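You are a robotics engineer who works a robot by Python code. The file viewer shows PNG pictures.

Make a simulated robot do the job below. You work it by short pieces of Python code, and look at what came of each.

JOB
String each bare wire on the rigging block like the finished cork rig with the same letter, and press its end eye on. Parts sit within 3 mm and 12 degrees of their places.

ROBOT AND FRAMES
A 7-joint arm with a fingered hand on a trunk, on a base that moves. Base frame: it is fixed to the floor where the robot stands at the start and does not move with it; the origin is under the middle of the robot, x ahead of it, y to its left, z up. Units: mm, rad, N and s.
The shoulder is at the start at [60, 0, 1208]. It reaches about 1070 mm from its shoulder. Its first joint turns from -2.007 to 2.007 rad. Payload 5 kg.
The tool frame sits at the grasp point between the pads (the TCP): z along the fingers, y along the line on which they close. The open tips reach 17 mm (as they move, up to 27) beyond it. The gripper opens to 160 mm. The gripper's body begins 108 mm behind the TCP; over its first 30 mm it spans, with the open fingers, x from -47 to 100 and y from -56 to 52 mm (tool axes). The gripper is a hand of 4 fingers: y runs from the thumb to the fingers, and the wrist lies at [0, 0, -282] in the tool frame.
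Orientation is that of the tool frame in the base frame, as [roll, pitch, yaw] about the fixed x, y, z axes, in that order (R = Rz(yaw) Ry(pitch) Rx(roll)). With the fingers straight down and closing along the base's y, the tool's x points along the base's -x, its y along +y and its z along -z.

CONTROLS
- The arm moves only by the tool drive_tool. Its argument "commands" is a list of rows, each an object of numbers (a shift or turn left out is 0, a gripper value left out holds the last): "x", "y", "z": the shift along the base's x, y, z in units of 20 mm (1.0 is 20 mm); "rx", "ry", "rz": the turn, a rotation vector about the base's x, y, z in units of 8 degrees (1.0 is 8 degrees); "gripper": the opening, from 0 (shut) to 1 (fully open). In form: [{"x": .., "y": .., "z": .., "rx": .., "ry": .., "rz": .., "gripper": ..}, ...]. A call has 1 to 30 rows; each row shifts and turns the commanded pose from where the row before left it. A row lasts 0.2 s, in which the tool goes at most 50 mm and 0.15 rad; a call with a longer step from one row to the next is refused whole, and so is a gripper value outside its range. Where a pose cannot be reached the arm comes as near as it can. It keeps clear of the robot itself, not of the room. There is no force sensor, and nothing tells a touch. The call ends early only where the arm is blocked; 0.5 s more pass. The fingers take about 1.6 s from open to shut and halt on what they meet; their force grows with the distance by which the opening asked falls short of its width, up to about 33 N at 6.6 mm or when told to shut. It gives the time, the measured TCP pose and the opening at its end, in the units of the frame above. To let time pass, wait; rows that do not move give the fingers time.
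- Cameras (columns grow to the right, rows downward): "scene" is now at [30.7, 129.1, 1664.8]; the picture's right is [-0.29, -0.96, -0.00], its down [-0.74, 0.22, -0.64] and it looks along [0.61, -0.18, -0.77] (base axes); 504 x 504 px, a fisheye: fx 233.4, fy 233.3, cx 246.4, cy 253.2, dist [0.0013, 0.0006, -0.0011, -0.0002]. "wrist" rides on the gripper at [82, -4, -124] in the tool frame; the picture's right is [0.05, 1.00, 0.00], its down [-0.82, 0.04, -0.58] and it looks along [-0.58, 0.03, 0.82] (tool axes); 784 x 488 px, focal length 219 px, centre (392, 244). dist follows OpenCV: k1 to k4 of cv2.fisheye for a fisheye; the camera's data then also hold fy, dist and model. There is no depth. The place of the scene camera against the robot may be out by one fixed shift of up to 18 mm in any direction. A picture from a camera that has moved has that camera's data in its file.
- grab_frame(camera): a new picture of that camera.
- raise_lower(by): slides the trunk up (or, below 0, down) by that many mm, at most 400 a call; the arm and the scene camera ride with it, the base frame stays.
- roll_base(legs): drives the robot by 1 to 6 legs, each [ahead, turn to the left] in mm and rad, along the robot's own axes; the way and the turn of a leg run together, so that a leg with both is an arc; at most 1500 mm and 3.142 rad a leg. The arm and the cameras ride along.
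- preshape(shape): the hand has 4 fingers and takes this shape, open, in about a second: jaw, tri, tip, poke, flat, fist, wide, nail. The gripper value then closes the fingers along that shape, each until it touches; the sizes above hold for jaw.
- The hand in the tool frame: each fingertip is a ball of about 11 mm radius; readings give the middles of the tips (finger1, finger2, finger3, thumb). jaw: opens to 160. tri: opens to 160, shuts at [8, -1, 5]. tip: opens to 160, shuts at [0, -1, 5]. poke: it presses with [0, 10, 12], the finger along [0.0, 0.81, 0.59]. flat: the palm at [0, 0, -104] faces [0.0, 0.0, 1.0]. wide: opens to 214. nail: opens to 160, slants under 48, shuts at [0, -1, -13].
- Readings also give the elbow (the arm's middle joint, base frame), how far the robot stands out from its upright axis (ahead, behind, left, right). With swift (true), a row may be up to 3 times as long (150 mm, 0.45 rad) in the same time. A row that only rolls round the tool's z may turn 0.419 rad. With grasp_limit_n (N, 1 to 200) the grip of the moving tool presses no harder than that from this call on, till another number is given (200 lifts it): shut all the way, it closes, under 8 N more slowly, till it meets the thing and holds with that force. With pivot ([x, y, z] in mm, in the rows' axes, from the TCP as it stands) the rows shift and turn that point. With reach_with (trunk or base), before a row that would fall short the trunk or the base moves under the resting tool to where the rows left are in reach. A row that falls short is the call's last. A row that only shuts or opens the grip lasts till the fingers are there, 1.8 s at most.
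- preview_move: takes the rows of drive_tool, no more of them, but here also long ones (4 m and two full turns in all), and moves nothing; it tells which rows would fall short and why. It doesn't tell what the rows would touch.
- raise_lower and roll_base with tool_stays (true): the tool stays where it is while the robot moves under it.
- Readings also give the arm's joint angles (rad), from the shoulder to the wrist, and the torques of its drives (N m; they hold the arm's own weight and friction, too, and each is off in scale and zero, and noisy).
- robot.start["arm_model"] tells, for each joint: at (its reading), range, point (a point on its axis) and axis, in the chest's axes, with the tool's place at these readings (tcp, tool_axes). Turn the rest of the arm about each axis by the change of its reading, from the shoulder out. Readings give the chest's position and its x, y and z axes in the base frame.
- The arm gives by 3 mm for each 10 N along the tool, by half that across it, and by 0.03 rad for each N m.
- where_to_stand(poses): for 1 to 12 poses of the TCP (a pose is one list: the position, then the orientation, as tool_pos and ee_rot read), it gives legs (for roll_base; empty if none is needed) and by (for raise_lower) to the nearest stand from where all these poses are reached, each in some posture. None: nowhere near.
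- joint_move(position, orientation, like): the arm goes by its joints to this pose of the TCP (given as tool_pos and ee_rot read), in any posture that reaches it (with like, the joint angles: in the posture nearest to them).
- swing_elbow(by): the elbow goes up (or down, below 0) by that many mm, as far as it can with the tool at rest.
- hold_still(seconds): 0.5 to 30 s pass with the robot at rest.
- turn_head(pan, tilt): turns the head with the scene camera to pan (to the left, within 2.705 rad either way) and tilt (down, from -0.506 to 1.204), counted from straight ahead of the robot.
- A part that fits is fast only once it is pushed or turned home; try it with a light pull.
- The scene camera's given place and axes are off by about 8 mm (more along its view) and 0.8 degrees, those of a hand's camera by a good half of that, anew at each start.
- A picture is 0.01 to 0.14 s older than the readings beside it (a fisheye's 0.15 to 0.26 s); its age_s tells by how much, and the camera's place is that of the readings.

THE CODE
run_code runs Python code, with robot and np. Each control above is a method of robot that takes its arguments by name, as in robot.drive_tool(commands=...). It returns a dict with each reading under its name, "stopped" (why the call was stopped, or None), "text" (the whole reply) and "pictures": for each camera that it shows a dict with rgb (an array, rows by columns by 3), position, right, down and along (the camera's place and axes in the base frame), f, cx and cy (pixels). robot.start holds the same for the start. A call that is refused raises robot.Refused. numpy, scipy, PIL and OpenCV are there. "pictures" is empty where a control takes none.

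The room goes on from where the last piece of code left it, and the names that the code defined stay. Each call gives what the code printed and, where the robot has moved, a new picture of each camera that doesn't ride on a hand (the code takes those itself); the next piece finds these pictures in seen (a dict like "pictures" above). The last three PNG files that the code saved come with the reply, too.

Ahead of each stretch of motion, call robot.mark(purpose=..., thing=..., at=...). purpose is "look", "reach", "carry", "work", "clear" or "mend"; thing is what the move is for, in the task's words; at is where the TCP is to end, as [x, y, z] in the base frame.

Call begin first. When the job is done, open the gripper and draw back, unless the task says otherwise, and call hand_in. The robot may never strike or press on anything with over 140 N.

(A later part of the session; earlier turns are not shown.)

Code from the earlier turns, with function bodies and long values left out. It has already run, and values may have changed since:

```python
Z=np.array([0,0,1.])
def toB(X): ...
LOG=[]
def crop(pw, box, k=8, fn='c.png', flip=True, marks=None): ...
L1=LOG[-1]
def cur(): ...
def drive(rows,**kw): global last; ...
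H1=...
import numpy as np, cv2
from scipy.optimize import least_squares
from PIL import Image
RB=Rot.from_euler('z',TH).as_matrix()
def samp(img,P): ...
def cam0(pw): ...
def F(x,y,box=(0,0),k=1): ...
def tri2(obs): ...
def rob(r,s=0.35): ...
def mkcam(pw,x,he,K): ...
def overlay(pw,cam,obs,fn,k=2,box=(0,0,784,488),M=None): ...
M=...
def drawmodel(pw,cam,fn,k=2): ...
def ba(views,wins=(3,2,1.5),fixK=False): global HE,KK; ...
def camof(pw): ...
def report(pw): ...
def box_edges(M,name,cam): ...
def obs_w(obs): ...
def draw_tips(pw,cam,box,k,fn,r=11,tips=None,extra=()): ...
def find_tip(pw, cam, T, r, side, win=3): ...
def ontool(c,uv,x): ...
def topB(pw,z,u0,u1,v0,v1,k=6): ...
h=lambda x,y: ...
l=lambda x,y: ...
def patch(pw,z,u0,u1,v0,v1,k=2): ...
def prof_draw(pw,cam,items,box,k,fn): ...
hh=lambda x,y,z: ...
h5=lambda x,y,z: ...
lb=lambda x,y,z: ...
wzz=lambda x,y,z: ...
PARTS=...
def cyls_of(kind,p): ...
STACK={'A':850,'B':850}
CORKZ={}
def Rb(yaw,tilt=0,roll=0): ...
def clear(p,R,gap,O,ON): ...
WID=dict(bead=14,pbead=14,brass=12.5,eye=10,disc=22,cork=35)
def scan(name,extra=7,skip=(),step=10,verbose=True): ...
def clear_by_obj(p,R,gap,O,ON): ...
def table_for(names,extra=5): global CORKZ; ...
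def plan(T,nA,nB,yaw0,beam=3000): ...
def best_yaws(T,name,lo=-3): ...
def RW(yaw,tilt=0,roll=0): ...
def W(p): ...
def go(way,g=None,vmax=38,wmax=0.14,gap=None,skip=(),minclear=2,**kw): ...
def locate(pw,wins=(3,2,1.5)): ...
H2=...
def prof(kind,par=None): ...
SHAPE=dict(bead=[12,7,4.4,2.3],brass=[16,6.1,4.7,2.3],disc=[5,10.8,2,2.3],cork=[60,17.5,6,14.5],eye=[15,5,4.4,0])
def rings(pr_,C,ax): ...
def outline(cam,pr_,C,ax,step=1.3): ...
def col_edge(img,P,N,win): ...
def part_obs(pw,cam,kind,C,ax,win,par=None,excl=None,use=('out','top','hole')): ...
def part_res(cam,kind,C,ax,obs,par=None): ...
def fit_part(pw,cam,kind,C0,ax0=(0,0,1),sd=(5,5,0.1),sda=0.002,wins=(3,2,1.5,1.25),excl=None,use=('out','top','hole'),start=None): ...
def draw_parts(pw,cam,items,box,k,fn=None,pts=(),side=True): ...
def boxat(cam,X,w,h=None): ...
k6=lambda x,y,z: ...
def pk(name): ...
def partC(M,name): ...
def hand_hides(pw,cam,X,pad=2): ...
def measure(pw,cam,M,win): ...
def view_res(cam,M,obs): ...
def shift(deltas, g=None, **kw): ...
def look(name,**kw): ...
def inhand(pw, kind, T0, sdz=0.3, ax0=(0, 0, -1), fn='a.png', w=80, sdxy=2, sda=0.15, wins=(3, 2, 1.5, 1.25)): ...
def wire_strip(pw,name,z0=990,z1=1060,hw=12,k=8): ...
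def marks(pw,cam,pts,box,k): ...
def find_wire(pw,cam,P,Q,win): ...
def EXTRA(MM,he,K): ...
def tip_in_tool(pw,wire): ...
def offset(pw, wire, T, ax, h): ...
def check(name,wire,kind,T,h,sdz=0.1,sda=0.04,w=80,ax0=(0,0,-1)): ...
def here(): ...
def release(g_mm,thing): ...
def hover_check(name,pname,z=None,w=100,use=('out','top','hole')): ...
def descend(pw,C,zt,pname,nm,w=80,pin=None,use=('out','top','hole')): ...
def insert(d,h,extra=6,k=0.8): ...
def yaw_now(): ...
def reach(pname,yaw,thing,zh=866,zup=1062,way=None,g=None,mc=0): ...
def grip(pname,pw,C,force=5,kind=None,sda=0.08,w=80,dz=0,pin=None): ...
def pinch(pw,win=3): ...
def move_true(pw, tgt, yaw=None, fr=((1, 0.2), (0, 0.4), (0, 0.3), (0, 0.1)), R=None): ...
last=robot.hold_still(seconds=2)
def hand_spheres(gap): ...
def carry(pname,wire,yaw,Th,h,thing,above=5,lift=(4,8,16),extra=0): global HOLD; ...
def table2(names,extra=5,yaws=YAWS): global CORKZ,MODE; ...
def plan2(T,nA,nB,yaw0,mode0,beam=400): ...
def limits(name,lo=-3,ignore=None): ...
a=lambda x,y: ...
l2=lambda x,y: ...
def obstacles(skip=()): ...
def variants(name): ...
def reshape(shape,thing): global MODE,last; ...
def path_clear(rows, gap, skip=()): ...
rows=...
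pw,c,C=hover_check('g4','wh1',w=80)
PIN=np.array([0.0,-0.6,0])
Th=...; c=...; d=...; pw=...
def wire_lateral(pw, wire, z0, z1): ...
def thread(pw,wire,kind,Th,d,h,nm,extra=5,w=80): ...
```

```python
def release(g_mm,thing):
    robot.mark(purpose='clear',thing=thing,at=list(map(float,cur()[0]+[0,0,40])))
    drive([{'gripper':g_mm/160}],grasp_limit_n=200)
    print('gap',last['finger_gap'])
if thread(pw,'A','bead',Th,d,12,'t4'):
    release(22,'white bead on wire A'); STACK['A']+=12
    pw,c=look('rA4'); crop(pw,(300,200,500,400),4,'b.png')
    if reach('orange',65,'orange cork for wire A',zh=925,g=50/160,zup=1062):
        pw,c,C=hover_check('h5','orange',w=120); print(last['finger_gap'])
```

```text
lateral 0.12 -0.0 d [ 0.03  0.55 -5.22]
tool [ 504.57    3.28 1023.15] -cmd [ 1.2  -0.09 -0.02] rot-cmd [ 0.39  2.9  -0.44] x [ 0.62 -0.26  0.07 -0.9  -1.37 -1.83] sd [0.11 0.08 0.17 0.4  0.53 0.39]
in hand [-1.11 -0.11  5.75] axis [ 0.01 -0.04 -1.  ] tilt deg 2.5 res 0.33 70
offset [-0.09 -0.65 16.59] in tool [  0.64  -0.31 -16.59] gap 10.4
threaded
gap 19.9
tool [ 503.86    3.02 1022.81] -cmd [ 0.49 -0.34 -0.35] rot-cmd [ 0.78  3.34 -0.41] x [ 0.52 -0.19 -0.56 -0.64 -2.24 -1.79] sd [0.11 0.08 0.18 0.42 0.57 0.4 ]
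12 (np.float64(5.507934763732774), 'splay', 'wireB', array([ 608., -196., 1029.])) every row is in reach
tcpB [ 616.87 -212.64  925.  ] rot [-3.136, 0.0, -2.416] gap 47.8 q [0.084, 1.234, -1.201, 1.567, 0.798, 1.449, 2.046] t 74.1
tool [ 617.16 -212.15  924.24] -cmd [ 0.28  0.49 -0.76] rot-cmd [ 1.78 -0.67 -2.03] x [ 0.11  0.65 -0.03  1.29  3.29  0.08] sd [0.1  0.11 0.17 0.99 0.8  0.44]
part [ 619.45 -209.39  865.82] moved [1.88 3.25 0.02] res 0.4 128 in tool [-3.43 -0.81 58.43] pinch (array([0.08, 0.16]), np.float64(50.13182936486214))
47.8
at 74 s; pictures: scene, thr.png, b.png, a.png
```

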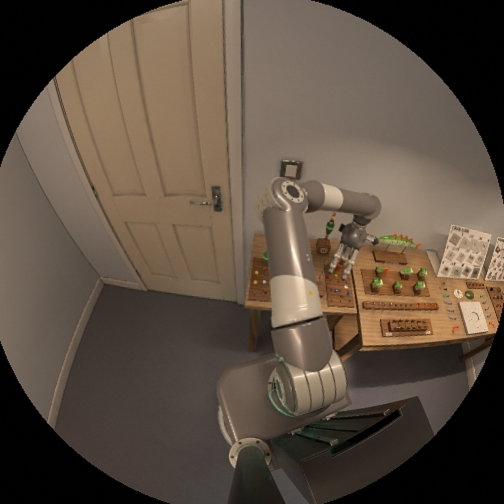

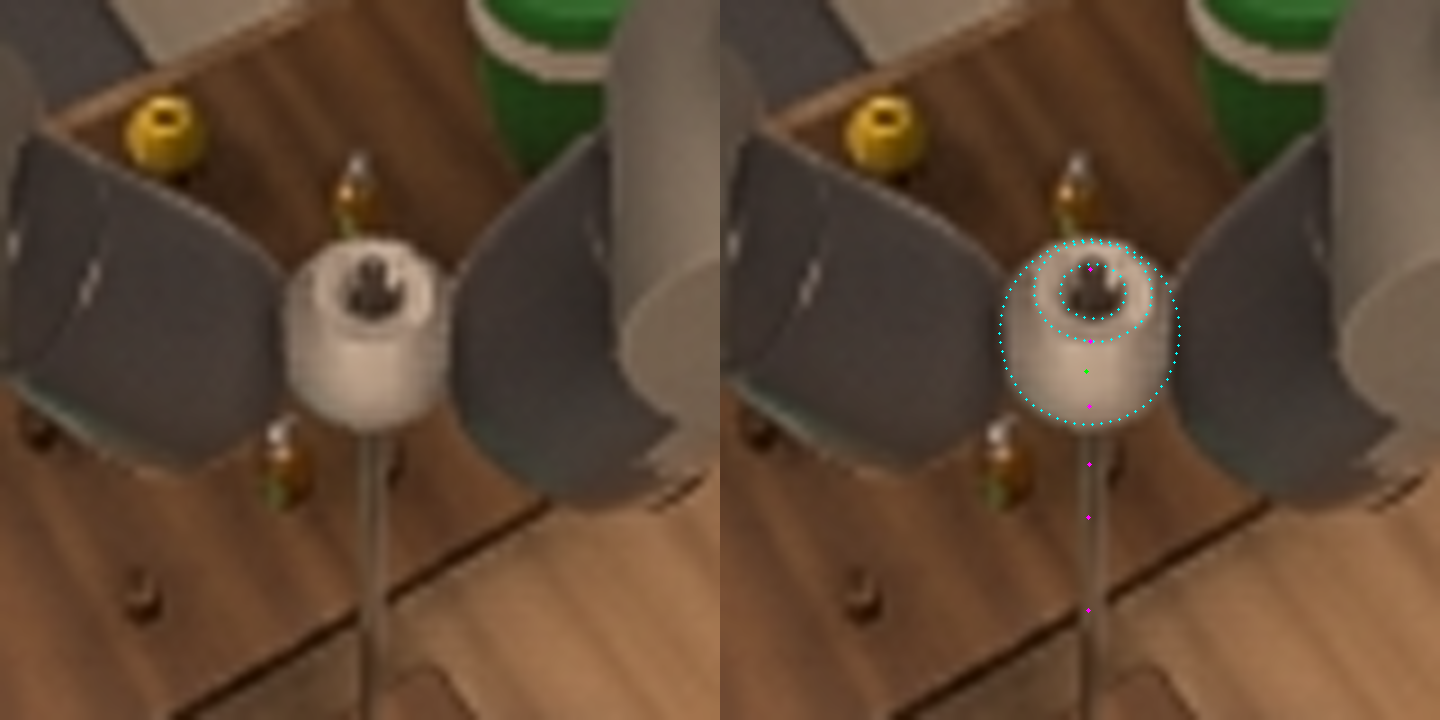

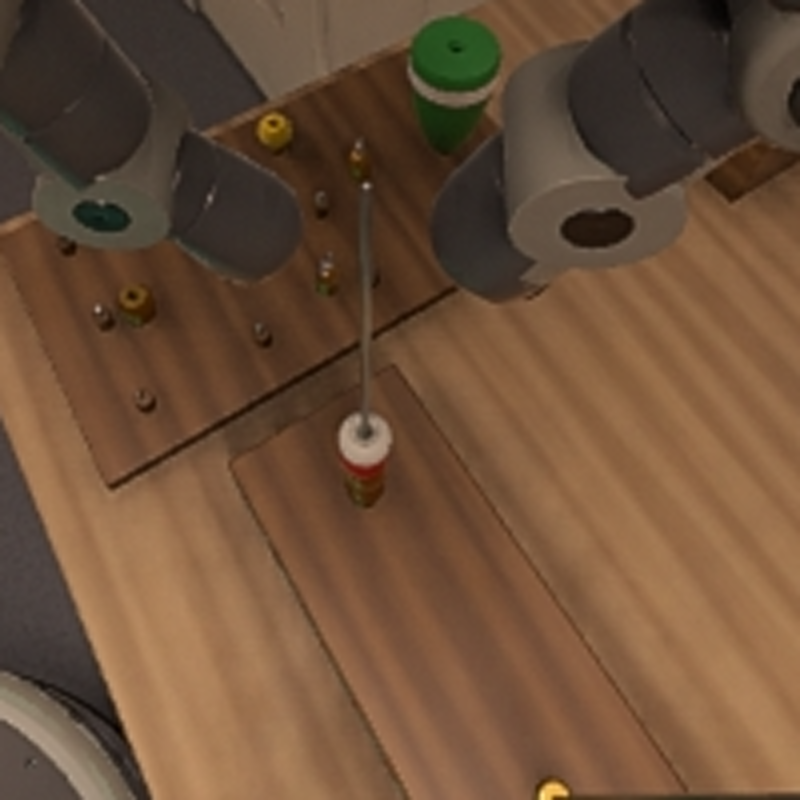

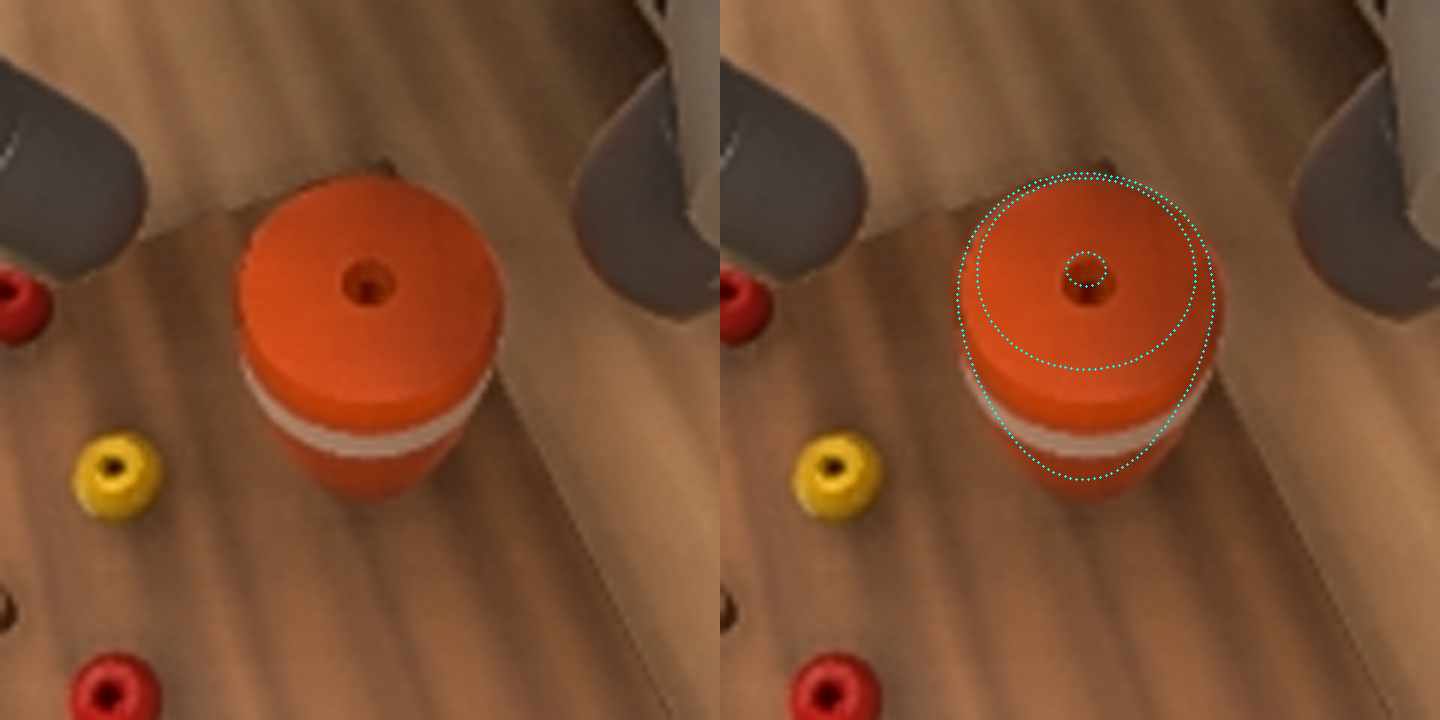

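```python
h5=pw; byname={q['name']:q for q in LOG}
print('orange top',tri2([(camof(h5),F(369,283,boxat(c,C,120)[:2],6)),(camof(H2),F(1521,797,(0,0),2))]))
def side(pw,cen,k=8,hw=26,z0=828,z1=905):
    cam=camof(pw); d=np.r_[cen[:2],0]-cam.o; d[2]=0; d/=np.linalg.norm(d); r=np.cross(d,Z)
    xs=np.arange(-hw*k,hw*k)/k; zs=np.arange(z1*k,z0*k,-1)/k
    uv=cam.pr(np.r_[cen[:2],0]+xs[None,:,None]*r+zs[:,None,None]*Z).astype(np.float32); im=cv2.remap(pw['rgb'],uv[...,0],uv[...,1],cv2.INTER_CUBIC)
    for z in range(830,z1,10): cv2.putText(im,'-%d'%z,(0,int((z1-z)*k)+4),0,0.4,(0,255,255),1)
    return im
Image.fromarray(np.hstack([side(L1,(620.6,118.1)),side(H2,(620.6,118.1)),side(byname['g2'],(619,-211))])).save('a.png')
CZ=np.array([0,5,11,18,26,34,42,50,54.5,57.5,59.3,60.]); CR=np.array([5.5,8.3,10.8,13,15,16.5,17.5,18,18,17.7,16.8,15.8])
_prof=prof
def prof(kind,par=None):
    if kind=='cork':
        P=SHAPE['cork'] if par is None else par; P=np.array(P); r=P[:12]
        return dict(out=np.c_[CZ-30,r],top=np.array([[30,r[-1]]]),hole=np.array([[30,P[12]]]))
    return _prof(kind,par)
SHAPE['cork']=np.r_[CR,3.7]
sets=[(L1,0),(H1,0),(H2,0),(byname['hA1'],0),(byname['rA3'],0),(H2,1),(h5,1),(byname['h2'],1),(byname['l1'],1)]
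x=np.r_[SHAPE['cork'],620.6,118.1,619,-211.3,865.8]
def cen(x,i): return np.r_[x[13+2*i:15+2*i],x[17]]
for win in (4,2.5,1.5,1.5):
    ob=[part_obs(q,camof(q),'cork',cen(x,i),Z,win,x[:13],excl=lambda p,N:hand_hides(q,camof(q),camof(q).ray(p),1) if q['gap']<60 else np.zeros(len(p),bool),use=('out',) if win>3 else ('out','hole')) for q,i in sets]
    def f(y): return np.r_[np.concatenate([rob(part_res(camof(q),'cork',cen(y,i),Z,o,y[:13]),0.5) for (q,i),o in zip(sets,ob)]),(y[:13]-SHAPE['cork'])/1.0,np.diff(y[:12]-CR)/0.4,(y[17]-865.8)/.5]
    x=least_squares(f,x).x
print(x); SHAPE['cork']=x[:13].copy(); xc=x.copy()
Image.fromarray(np.hstack([draw_parts(q,camof(q),[('cork',cen(x,i),Z)],boxat(camof(q),cen(x,i),w_),480//w_,None,side=False) for q,i,w_ in ((h5,1,80),(L1,0,60),(H1,0,160))])).save('b.png')
```

```text
orange top (array([ 619.12, -211.56,  895.29]), [0.3, 0.3])
[   7.72    9.59   11.69   13.41   15.28   16.56   17.58   17.93   18.2
   18.02   17.28   16.82    3.64  620.69  117.98  618.97 -211.36  865.58]
at 74 s; pictures: a.png, b.png
```

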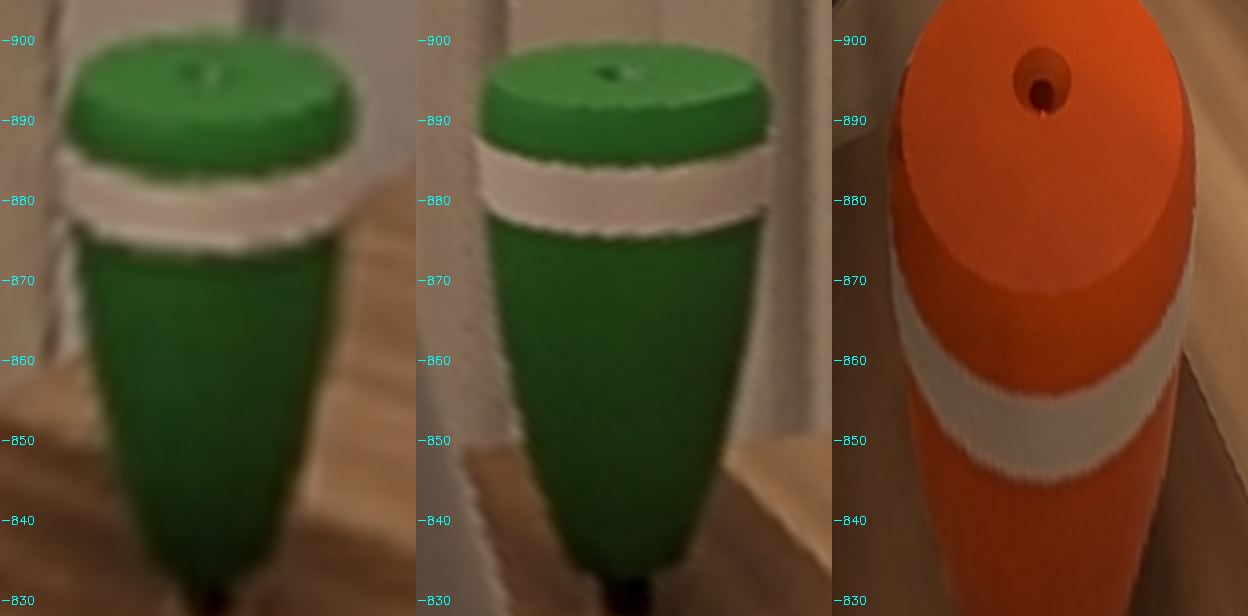

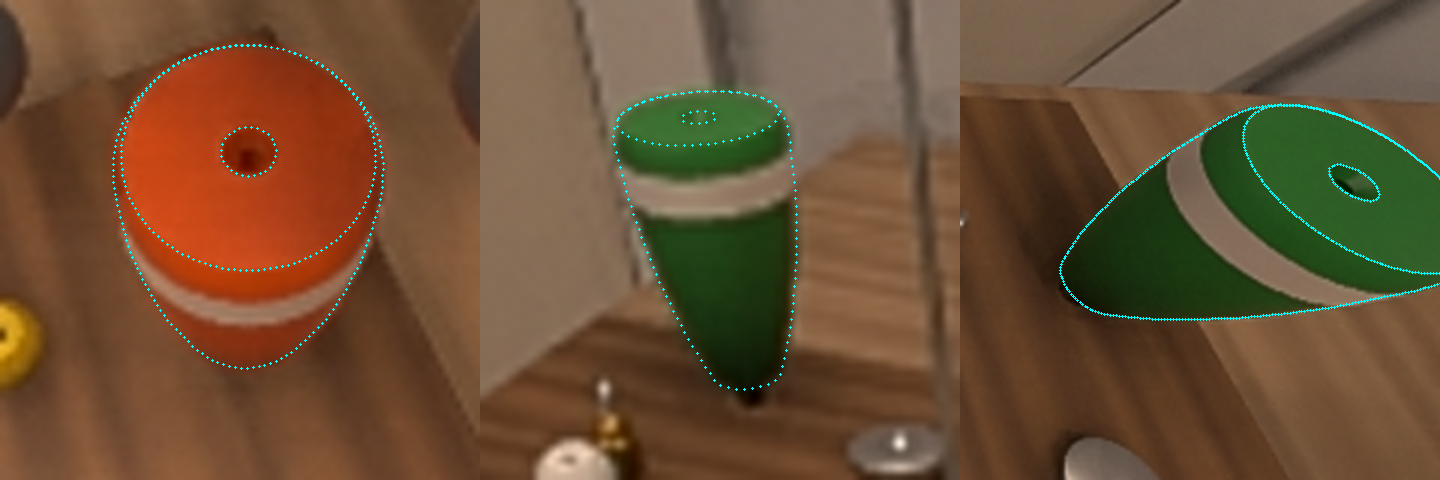

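```python
PARTS['orange']=('cork',np.r_[xc[15:17],865.6]);PARTS['green']=('cork',np.r_[xc[13:15],865.6]); WID['cork']=36
C=PARTS['orange'][1].copy(); PIN=np.array([0.1,-0.6,0])
pw,c,C=descend(h5,C,889.0,'orange','g5',w=120)
T0=c.tR.T@(C-c.tp)
if np.abs(T0[:2]-PIN[:2]).max()<1.5:
    Th,axh=grip('orange',pw,C,force=6,w=120,sda=0.03)
```

```text
tool [ 618.46 -211.72  888.71] -cmd [ 0.27 -0.22 -0.65] rot-cmd [ 1.   -0.81 -1.91] x [ 0.18 -0.29  0.31  2.7   2.94  0.81] sd [0.08 0.08 0.14 0.6  0.72 0.47]
part [ 619.1  -211.79  865.78] moved [ 0.13 -0.43 -0.02] res 0.16 276 in tool [-0.19 -0.58 22.93] pinch (array([0.44, 0.08]), np.float64(51.05289856386638))
gap 31.4 [-0.4, 25.8, 6.5] [0.0, -28.7, 4.4]
tool [ 618.57 -211.73  889.08] -cmd [ 0.38 -0.23 -0.27] rot-cmd [ 1.6  -0.22 -2.07] x [ 0.2  -0.25  0.43  2.61  3.89  0.79] sd [0.08 0.08 0.14 0.6  0.72 0.47]
expected [-0.17 -0.47 23.3 ]
in hand [-0.59 -0.5  23.22] axis [ 0.    0.01 -1.  ] tilt deg 0.5 res 0.14 219
at 77 s; pictures: scene, a.png, b.png
```

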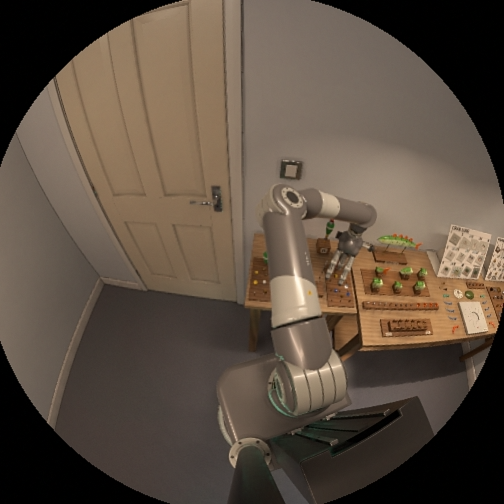

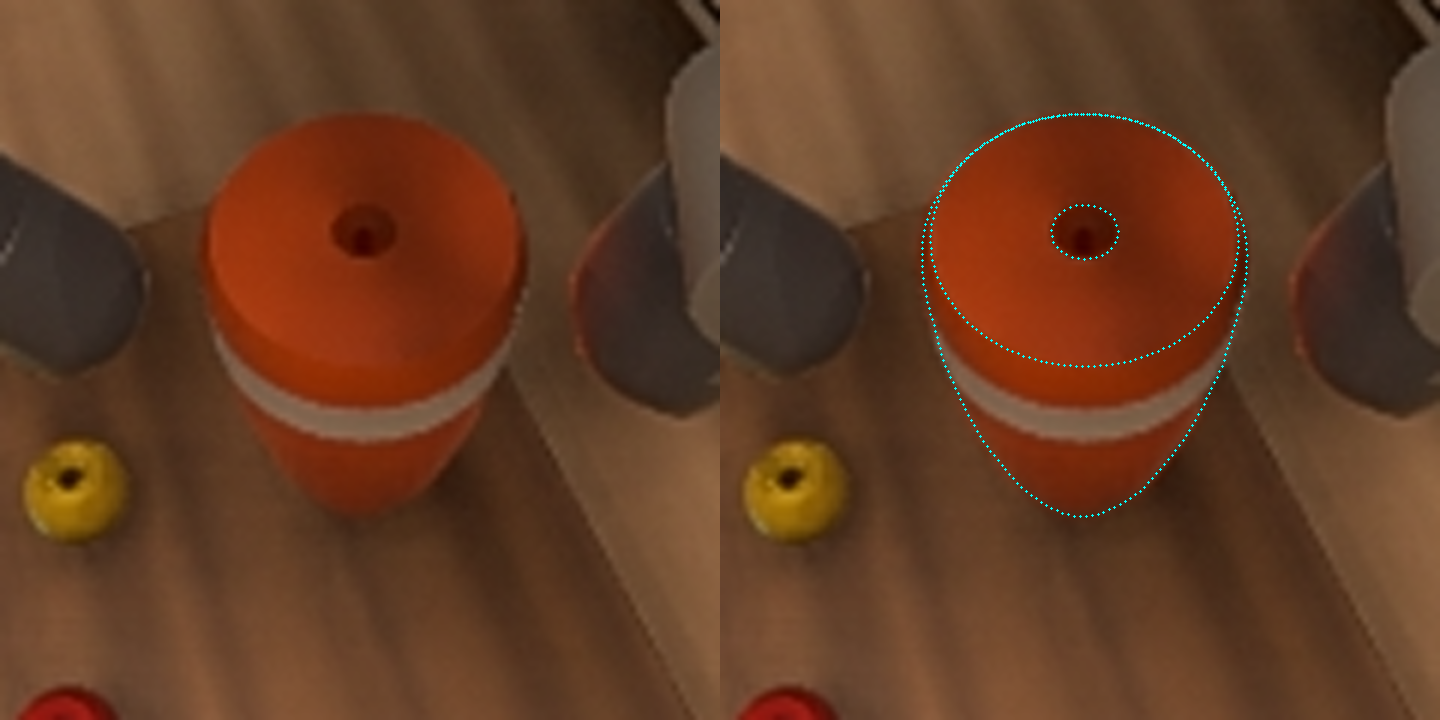

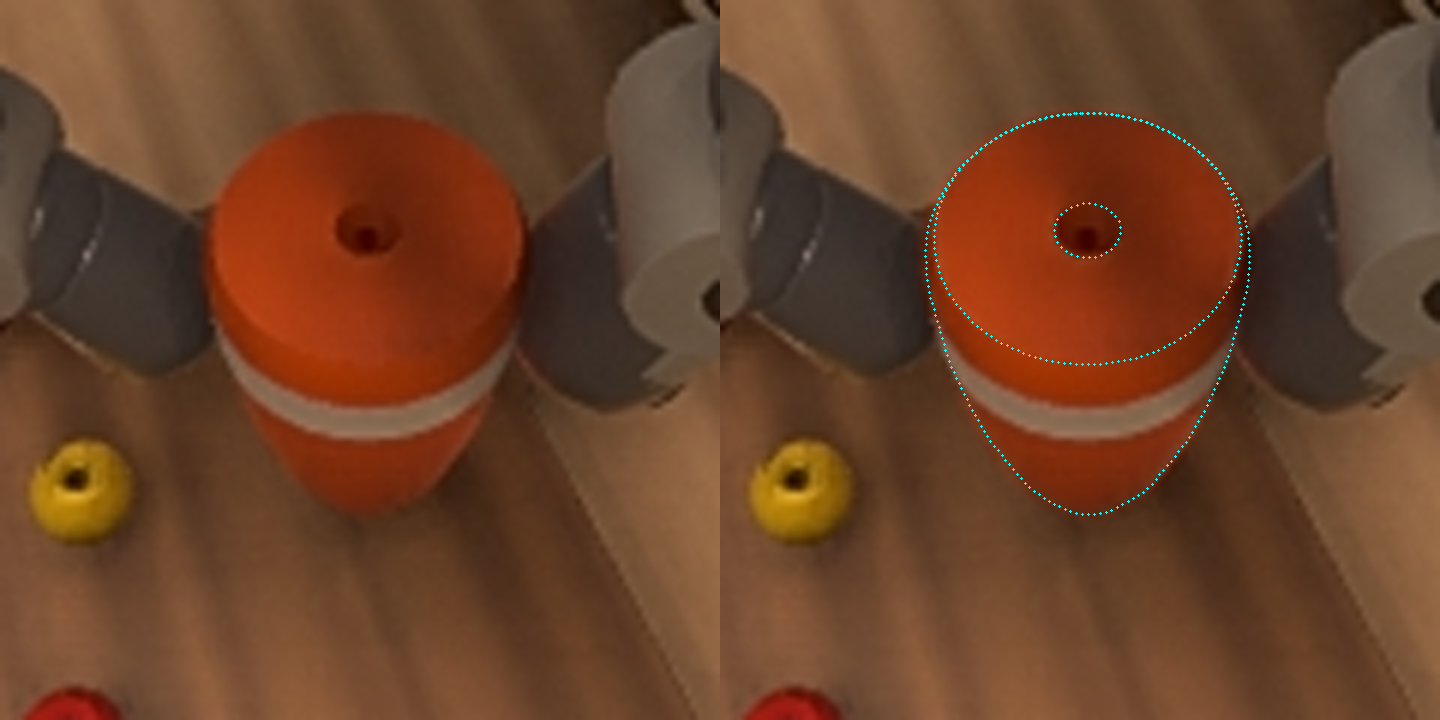

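```python
if carry('orange','A',95,Th,60,'orange cork for wire A',lift=(4,8,16,28),above=6):
    pw,c,Th,axh,d=check('t5','A','cork',Th,60,sda=0.05,w=120,sdz=0.5); print(last['fingertips'],wire_lateral(pw,'A',985,1020)[:3])
```

```text
18 (np.float64(14.050070421601525), 'splay', 'wireB', array([ 611., -198., 1014.])) every row is in reach
tcpB [ 503.3     2.52 1087.81] rot [-3.139, -0.001, -1.895] gap 31.5 q [-0.682, 0.796, -1.525, 2.042, 0.452, 1.438, 1.845] t 80.7
tool [ 504.49    2.88 1087.24] -cmd [ 1.19  0.36 -0.57] rot-cmd [2.52 1.79 1.75] x [ 0.27  1.45 -0.7   0.29 -0.17 -0.62] sd [0.18 0.32 0.39 1.39 0.72 0.78]
in hand [-0.31 -0.38 21.91] axis [ 0.01  0.   -1.  ] tilt deg 0.5 res 0.1 224
offset [-0.05  0.29 -7.34] in tool [-0.3   0.04  7.34] gap 31.5
[[30.3, 94.4, 3.3], [-0.4, 25.8, 6.5], [-29.9, 95.0, 3.8], [0.0, -28.7, 4.4]] (-0.03296440355526059, -0.4023799819943273, 0.06704569551117001)
at 81 s; pictures: scene, a.png
```

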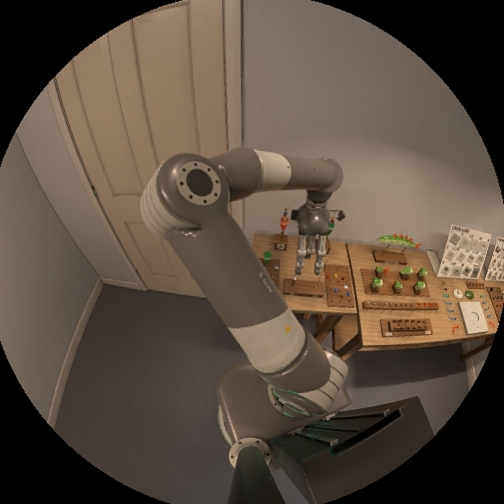

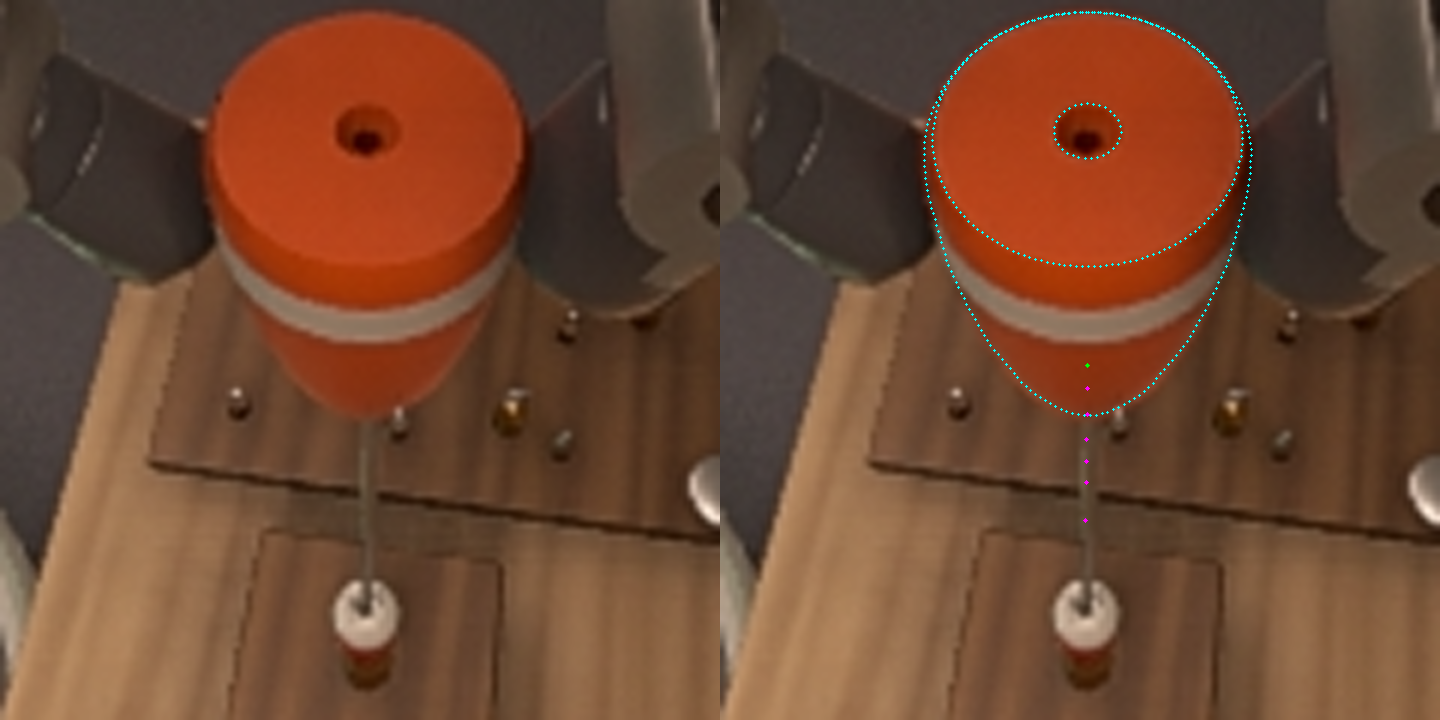

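```python
def thread_cork(wire,Th,d,nm):
    shift([(d[0]*.8,d[1]*.8,-3),(0,0,d[2]+3-1),(0,0,-4),(0,0,-6),(0,0,-6)])
    q,c,T2,ax,d2=check(nm+'b',wire,'cork',Th,60,sda=0.05,w=120,sdz=0.5); ez=(c.tp-RB.T@q['cmd'][0])[2]
    if ez>1.6 or np.linalg.norm(T2-Th)>2.5: print('DOUBT'); return False
    rest=65-d2[2]; shift([(d2[0]*.5,d2[1]*.5,-rest*0.15)]+[(0,0,-rest*k) for k in (.25,.25,.23,.12)])
    q,c,T2,ax,d2=check(nm+'c',wire,'cork',T2,60,sda=0.05,w=120,sdz=0.5); ez=(c.tp-RB.T@q['cmd'][0])[2]
    return ez<2
print(thread_cork('A',Th,d,'t5'))
```

```text
tool [ 504.08    2.97 1061.9 ] -cmd [ 0.82  0.22 -1.57] rot-cmd [3.36 0.53 2.5 ] x [ 0.03  0.54 -0.8   0.99 -0.57  1.39] sd [0.18 0.32 0.35 1.4  0.75 0.76]
in hand [ 0.02 -0.52 21.52] axis [ 0.01  0.01 -1.  ] tilt deg 0.7 res 0.11 227
offset [-0.03  0.49 17.61] in tool [ -0.48  -0.07 -17.61] gap 31.5
tool [ 505.01    2.28 1016.16] -cmd [ 1.77 -0.71  0.07] rot-cmd [2.92 2.16 1.5 ] x [ 0.49  0.14 -0.26  0.29 -0.66 -0.51] sd [0.09 0.2  0.18 0.78 0.56 0.78]
in hand [-0.56 -0.6  21.34] axis [ 0.01  0.01 -1.  ] tilt deg 1.2 res 0.15 222
offset [-1.07  0.38 63.17] in tool [ -0.33   0.85 -63.17] gap 31.5
True
at 83 s; pictures: scene, a.png
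```

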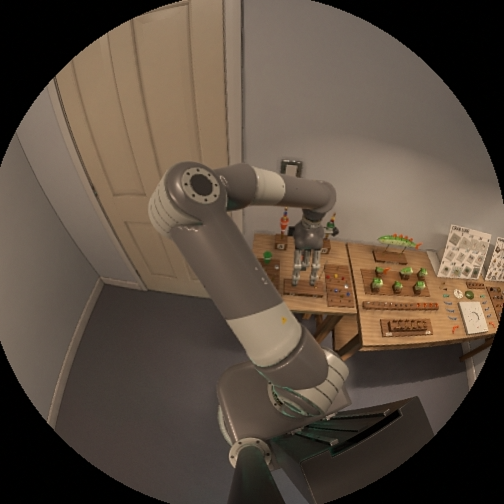

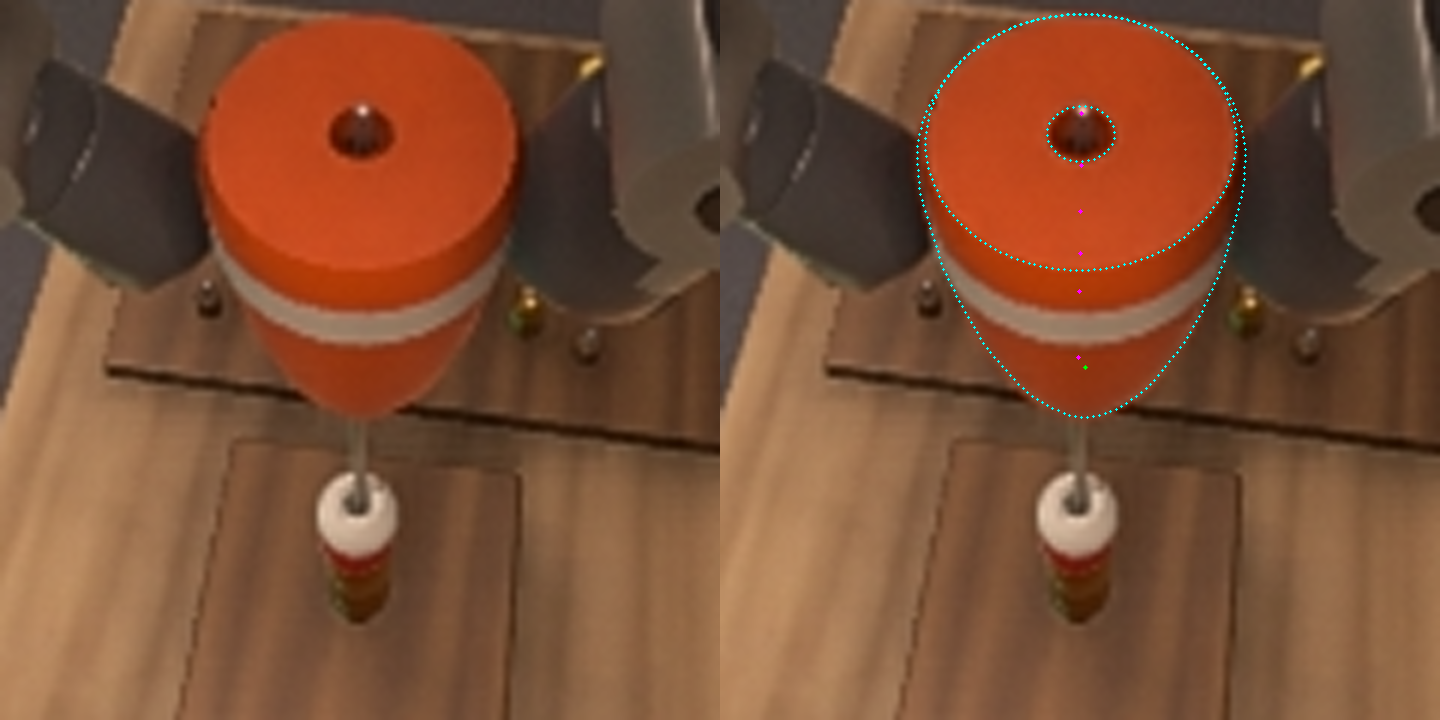

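```python
release(46,'orange cork on wire A'); STACK['A']+=60; CORKZ['A']=STACK['A']; print(STACK)
pw,c=look('rA5'); crop(pw,(300,200,500,400),4,'b.png')
limits('brassL',2,ignore=[])
_reach=reach
if reach('brassL',138,'brass weight for wire B',zh=868,g=18.5/160,zup=1062):
    pw,c,C=hover_check('h6','brassL'); print(last['finger_gap'])
```

```text
gap 44.3
{'A': 965, 'B': 850}
tool [ 505.06    2.35 1016.72] -cmd [ 1.81 -0.64  0.64] rot-cmd [3.66 2.77 1.41] x [ 0.93  0.26 -0.16 -0.78 -0.62 -0.27] sd [0.08 0.2  0.19 0.75 0.52 0.78]
('brassL', 'tip', 0) 145:3.2(peg) 315:2.7(peg) 320:3.8(peg) 325:3.6(peg) 330:2.7(peg) 335:2.2(peg) 340:2.1(peg) 345:2.4(peg) 350:3.1(peg) 355:4.2(peg) 360:5.3(peg) 365:5.3(peg) 370:4.2(peg) 375:3.1(peg)
('brassL', 'nail', 0) 
('brassL', 'nail', -3) 
('brassL', 'tip', -4) 140:4.7(peg) 145:4.8(peg) 150:3.7(peg) 155:3.1(peg) 160:3.0(peg) 165:2.2(corkA) 315:2.1(peg) 320:3.2(peg) 325:3.3(peg) 330:2.3(peg) 350:2.7(peg) 355:3.9(peg) 360:5.2(peg) 365:6.2(peg) 370:5.1(peg) 375:4.1(peg)
12 (np.float64(6.0816854144339345), 'camera', 'wireA', array([470., 114., 904.])) every row is in reach
tcpB [469.4 115.3 868. ] rot [-3.14, 0.001, -1.146] gap 18.7 q [-0.637, 0.927, -0.958, 2.192, 1.016, 0.888, 1.274] t 87.7
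tool [469.13 113.16 869.82] -cmd [-0.27 -2.14  1.82] rot-cmd [ 1.78 -0.43  2.08] x [-0.2  -0.77  1.61 -0.93  0.56 -0.03] sd [0.11 0.17 0.17 1.24 1.25 0.97]
part [469.81 115.05 835.81] moved [-0.29 -0.25  0.01] res 0.27 80 in tool [-0.75 -1.8  34.01] pinch (array([0.01, 0.28]), np.float64(18.758665245508674))
18.7
at 88 s; pictures: scene, b.png, a.png
```

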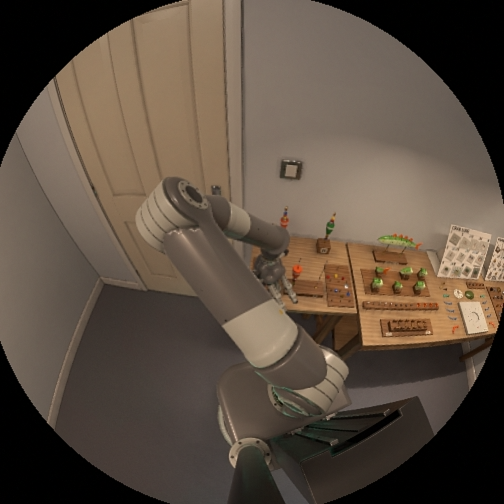

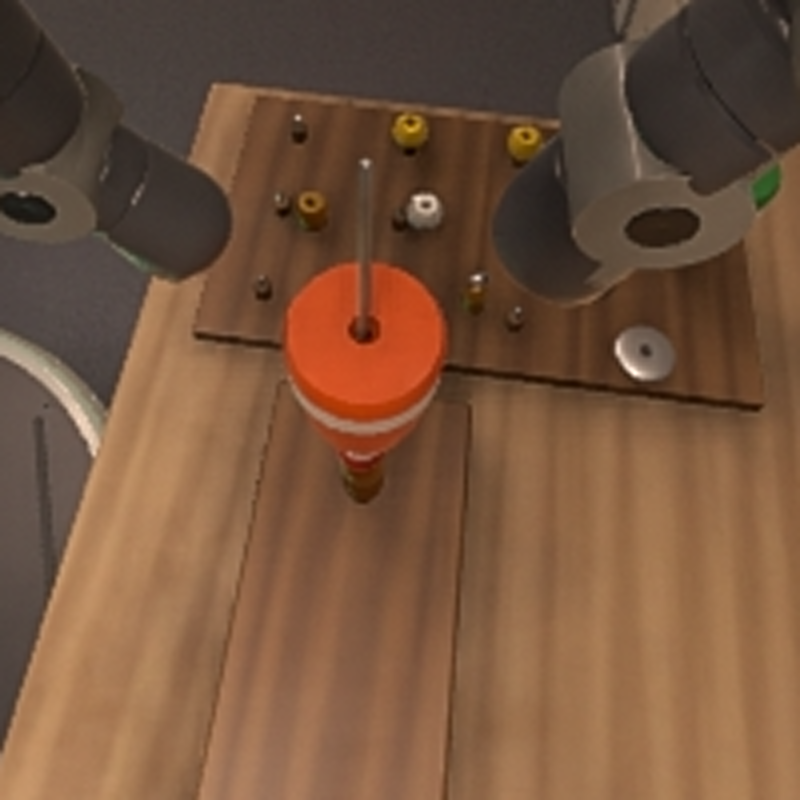

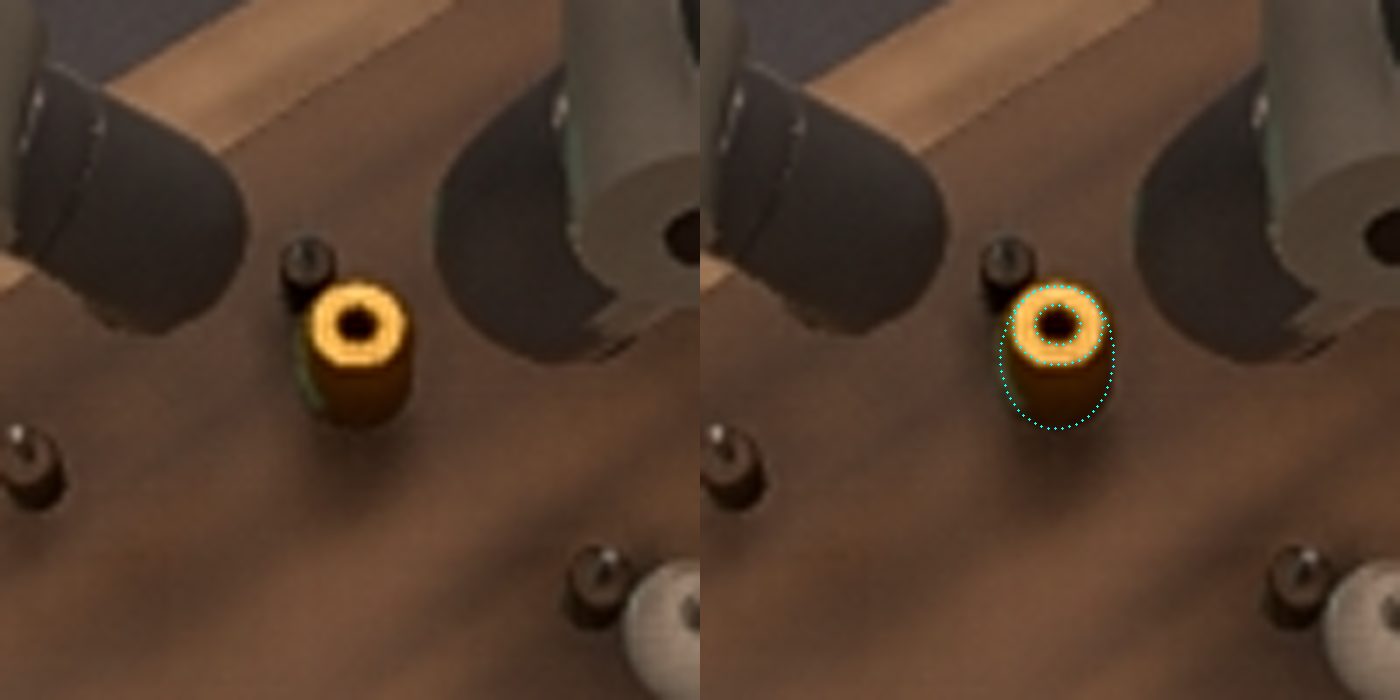

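```python
pw,c,C=hover_check('h6b','brassL')
PARTS['brassL']=('brass',C.copy()); O,ON=obstacles(('brassL',))
print([(y,)+tuple(clear(np.r_[C[:2],846.7],Rb(y),g,O,ON) for g in (12,18.5)) for y in (138,141,144,147)])
PIN=np.array([0.0,-0.6,0])
move_true(pw,np.r_[(C-Rb(144)@PIN)[:2],846.4],144,fr=((0.7,0.12),(0.3,0.2),(0,0.35),(0,0.24),(0,0.09)))
pw,c,C=hover_check('g6','brassL',w=80)
```

```text
tool [469.11 113.15 869.82] -cmd [-0.29 -2.15  1.82] rot-cmd [ 1.83 -0.46  2.06] x [-0.22 -0.78  1.61 -0.87  0.54 -0.  ] sd [0.11 0.17 0.17 1.24 1.25 0.97]
part [469.79 115.04 835.81] moved [-0.31 -0.26  0.01] res 0.26 79 in tool [-0.74 -1.79 34.01] pinch (array([0.  , 0.28]), np.float64(18.76156746561515))
[(138, (np.float64(-6.059051692450133), 'camera', 'corkA'), (np.float64(-6.059051692450133), 'camera', 'corkA')), (141, (np.float64(-2.9588850143989305), 'camera', 'corkA'), (np.float64(-2.9588850143989305), 'camera', 'corkA')), (144, (np.float64(0.5400583748414682), 'camera', 'corkA'), (np.float64(0.5400583748414682), 'camera', 'corkA')), (147, (np.float64(4.280215763169604), 'finger', 'peg'), (np.float64(2.2460249341627705), 'finger', 'peg'))]
tool [470.61 115.9  847.1 ] -cmd [ 0.88 -0.79  2.52] rot-cmd [0.64 0.97 2.6 ] x [ 0.31 -0.31  1.78 -1.19  1.91 -0.11] sd [0.08 0.06 0.09 1.02 0.95 0.8 ]
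part [469.75 115.44 835.81] moved [-0.04  0.41  0.01] res 0.34 96 in tool [-0.43  0.89 11.28] pinch (array([0.4 , 0.57]), np.float64(18.255331506143527))
at 89 s; pictures: scene, a.png
```

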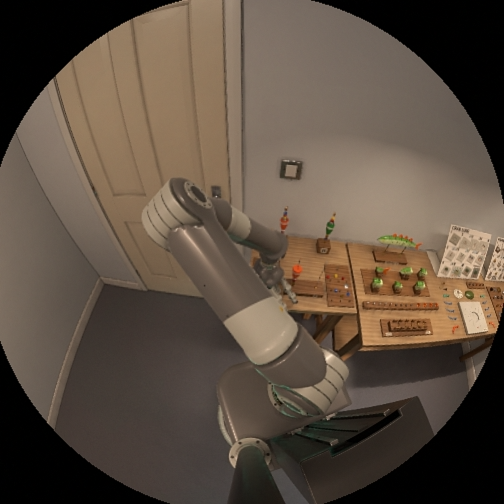

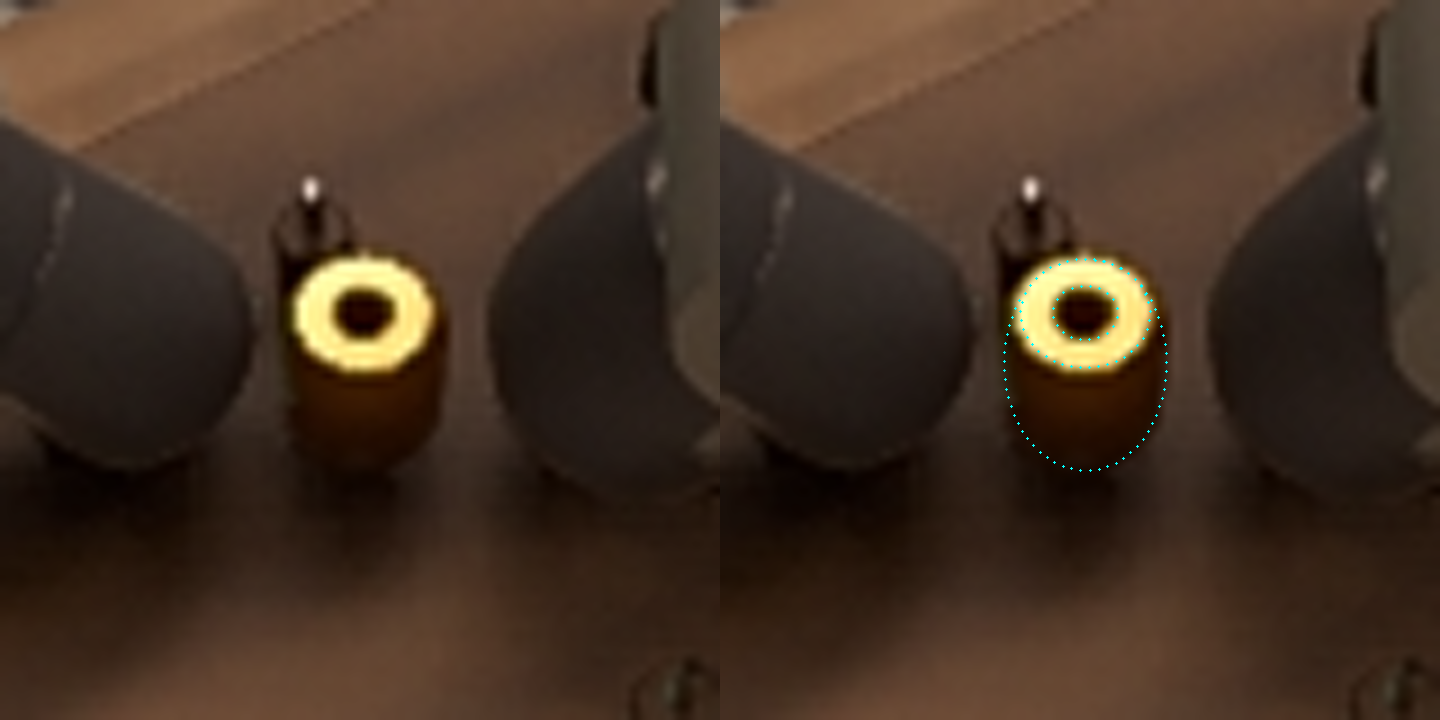

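```python
report(pw); overlay(pw,c,pw['obs'],'w.png',2,M=M); print(toB(last['tool_pos']),toB(pw['position']),c.o,last['joint torques'],last['chest position'])
```

```text
g6 x [ 0.3 -0.3  1.8 -1.2  1.9 -0.1] top.trL.0:102/0.04/0.09 top.trL.2:167/0.04/0.12 top.trL.3:41/-0.04/0.11 top.table.3:187/-0.11/0.14 part.yelL1:119/0.26/0.33 part.wh2:89/0.41/0.59
[470.81 116.71 845.6 ] [537.8   70.49 970.  ] [539.07  70.09 971.74] [-2.08, -19.43, -6.58, -3.33, 0.08, 0.18, 0.06] [-0.8, -0.7, 1211.6]
at 89 s; pictures: w.png
```

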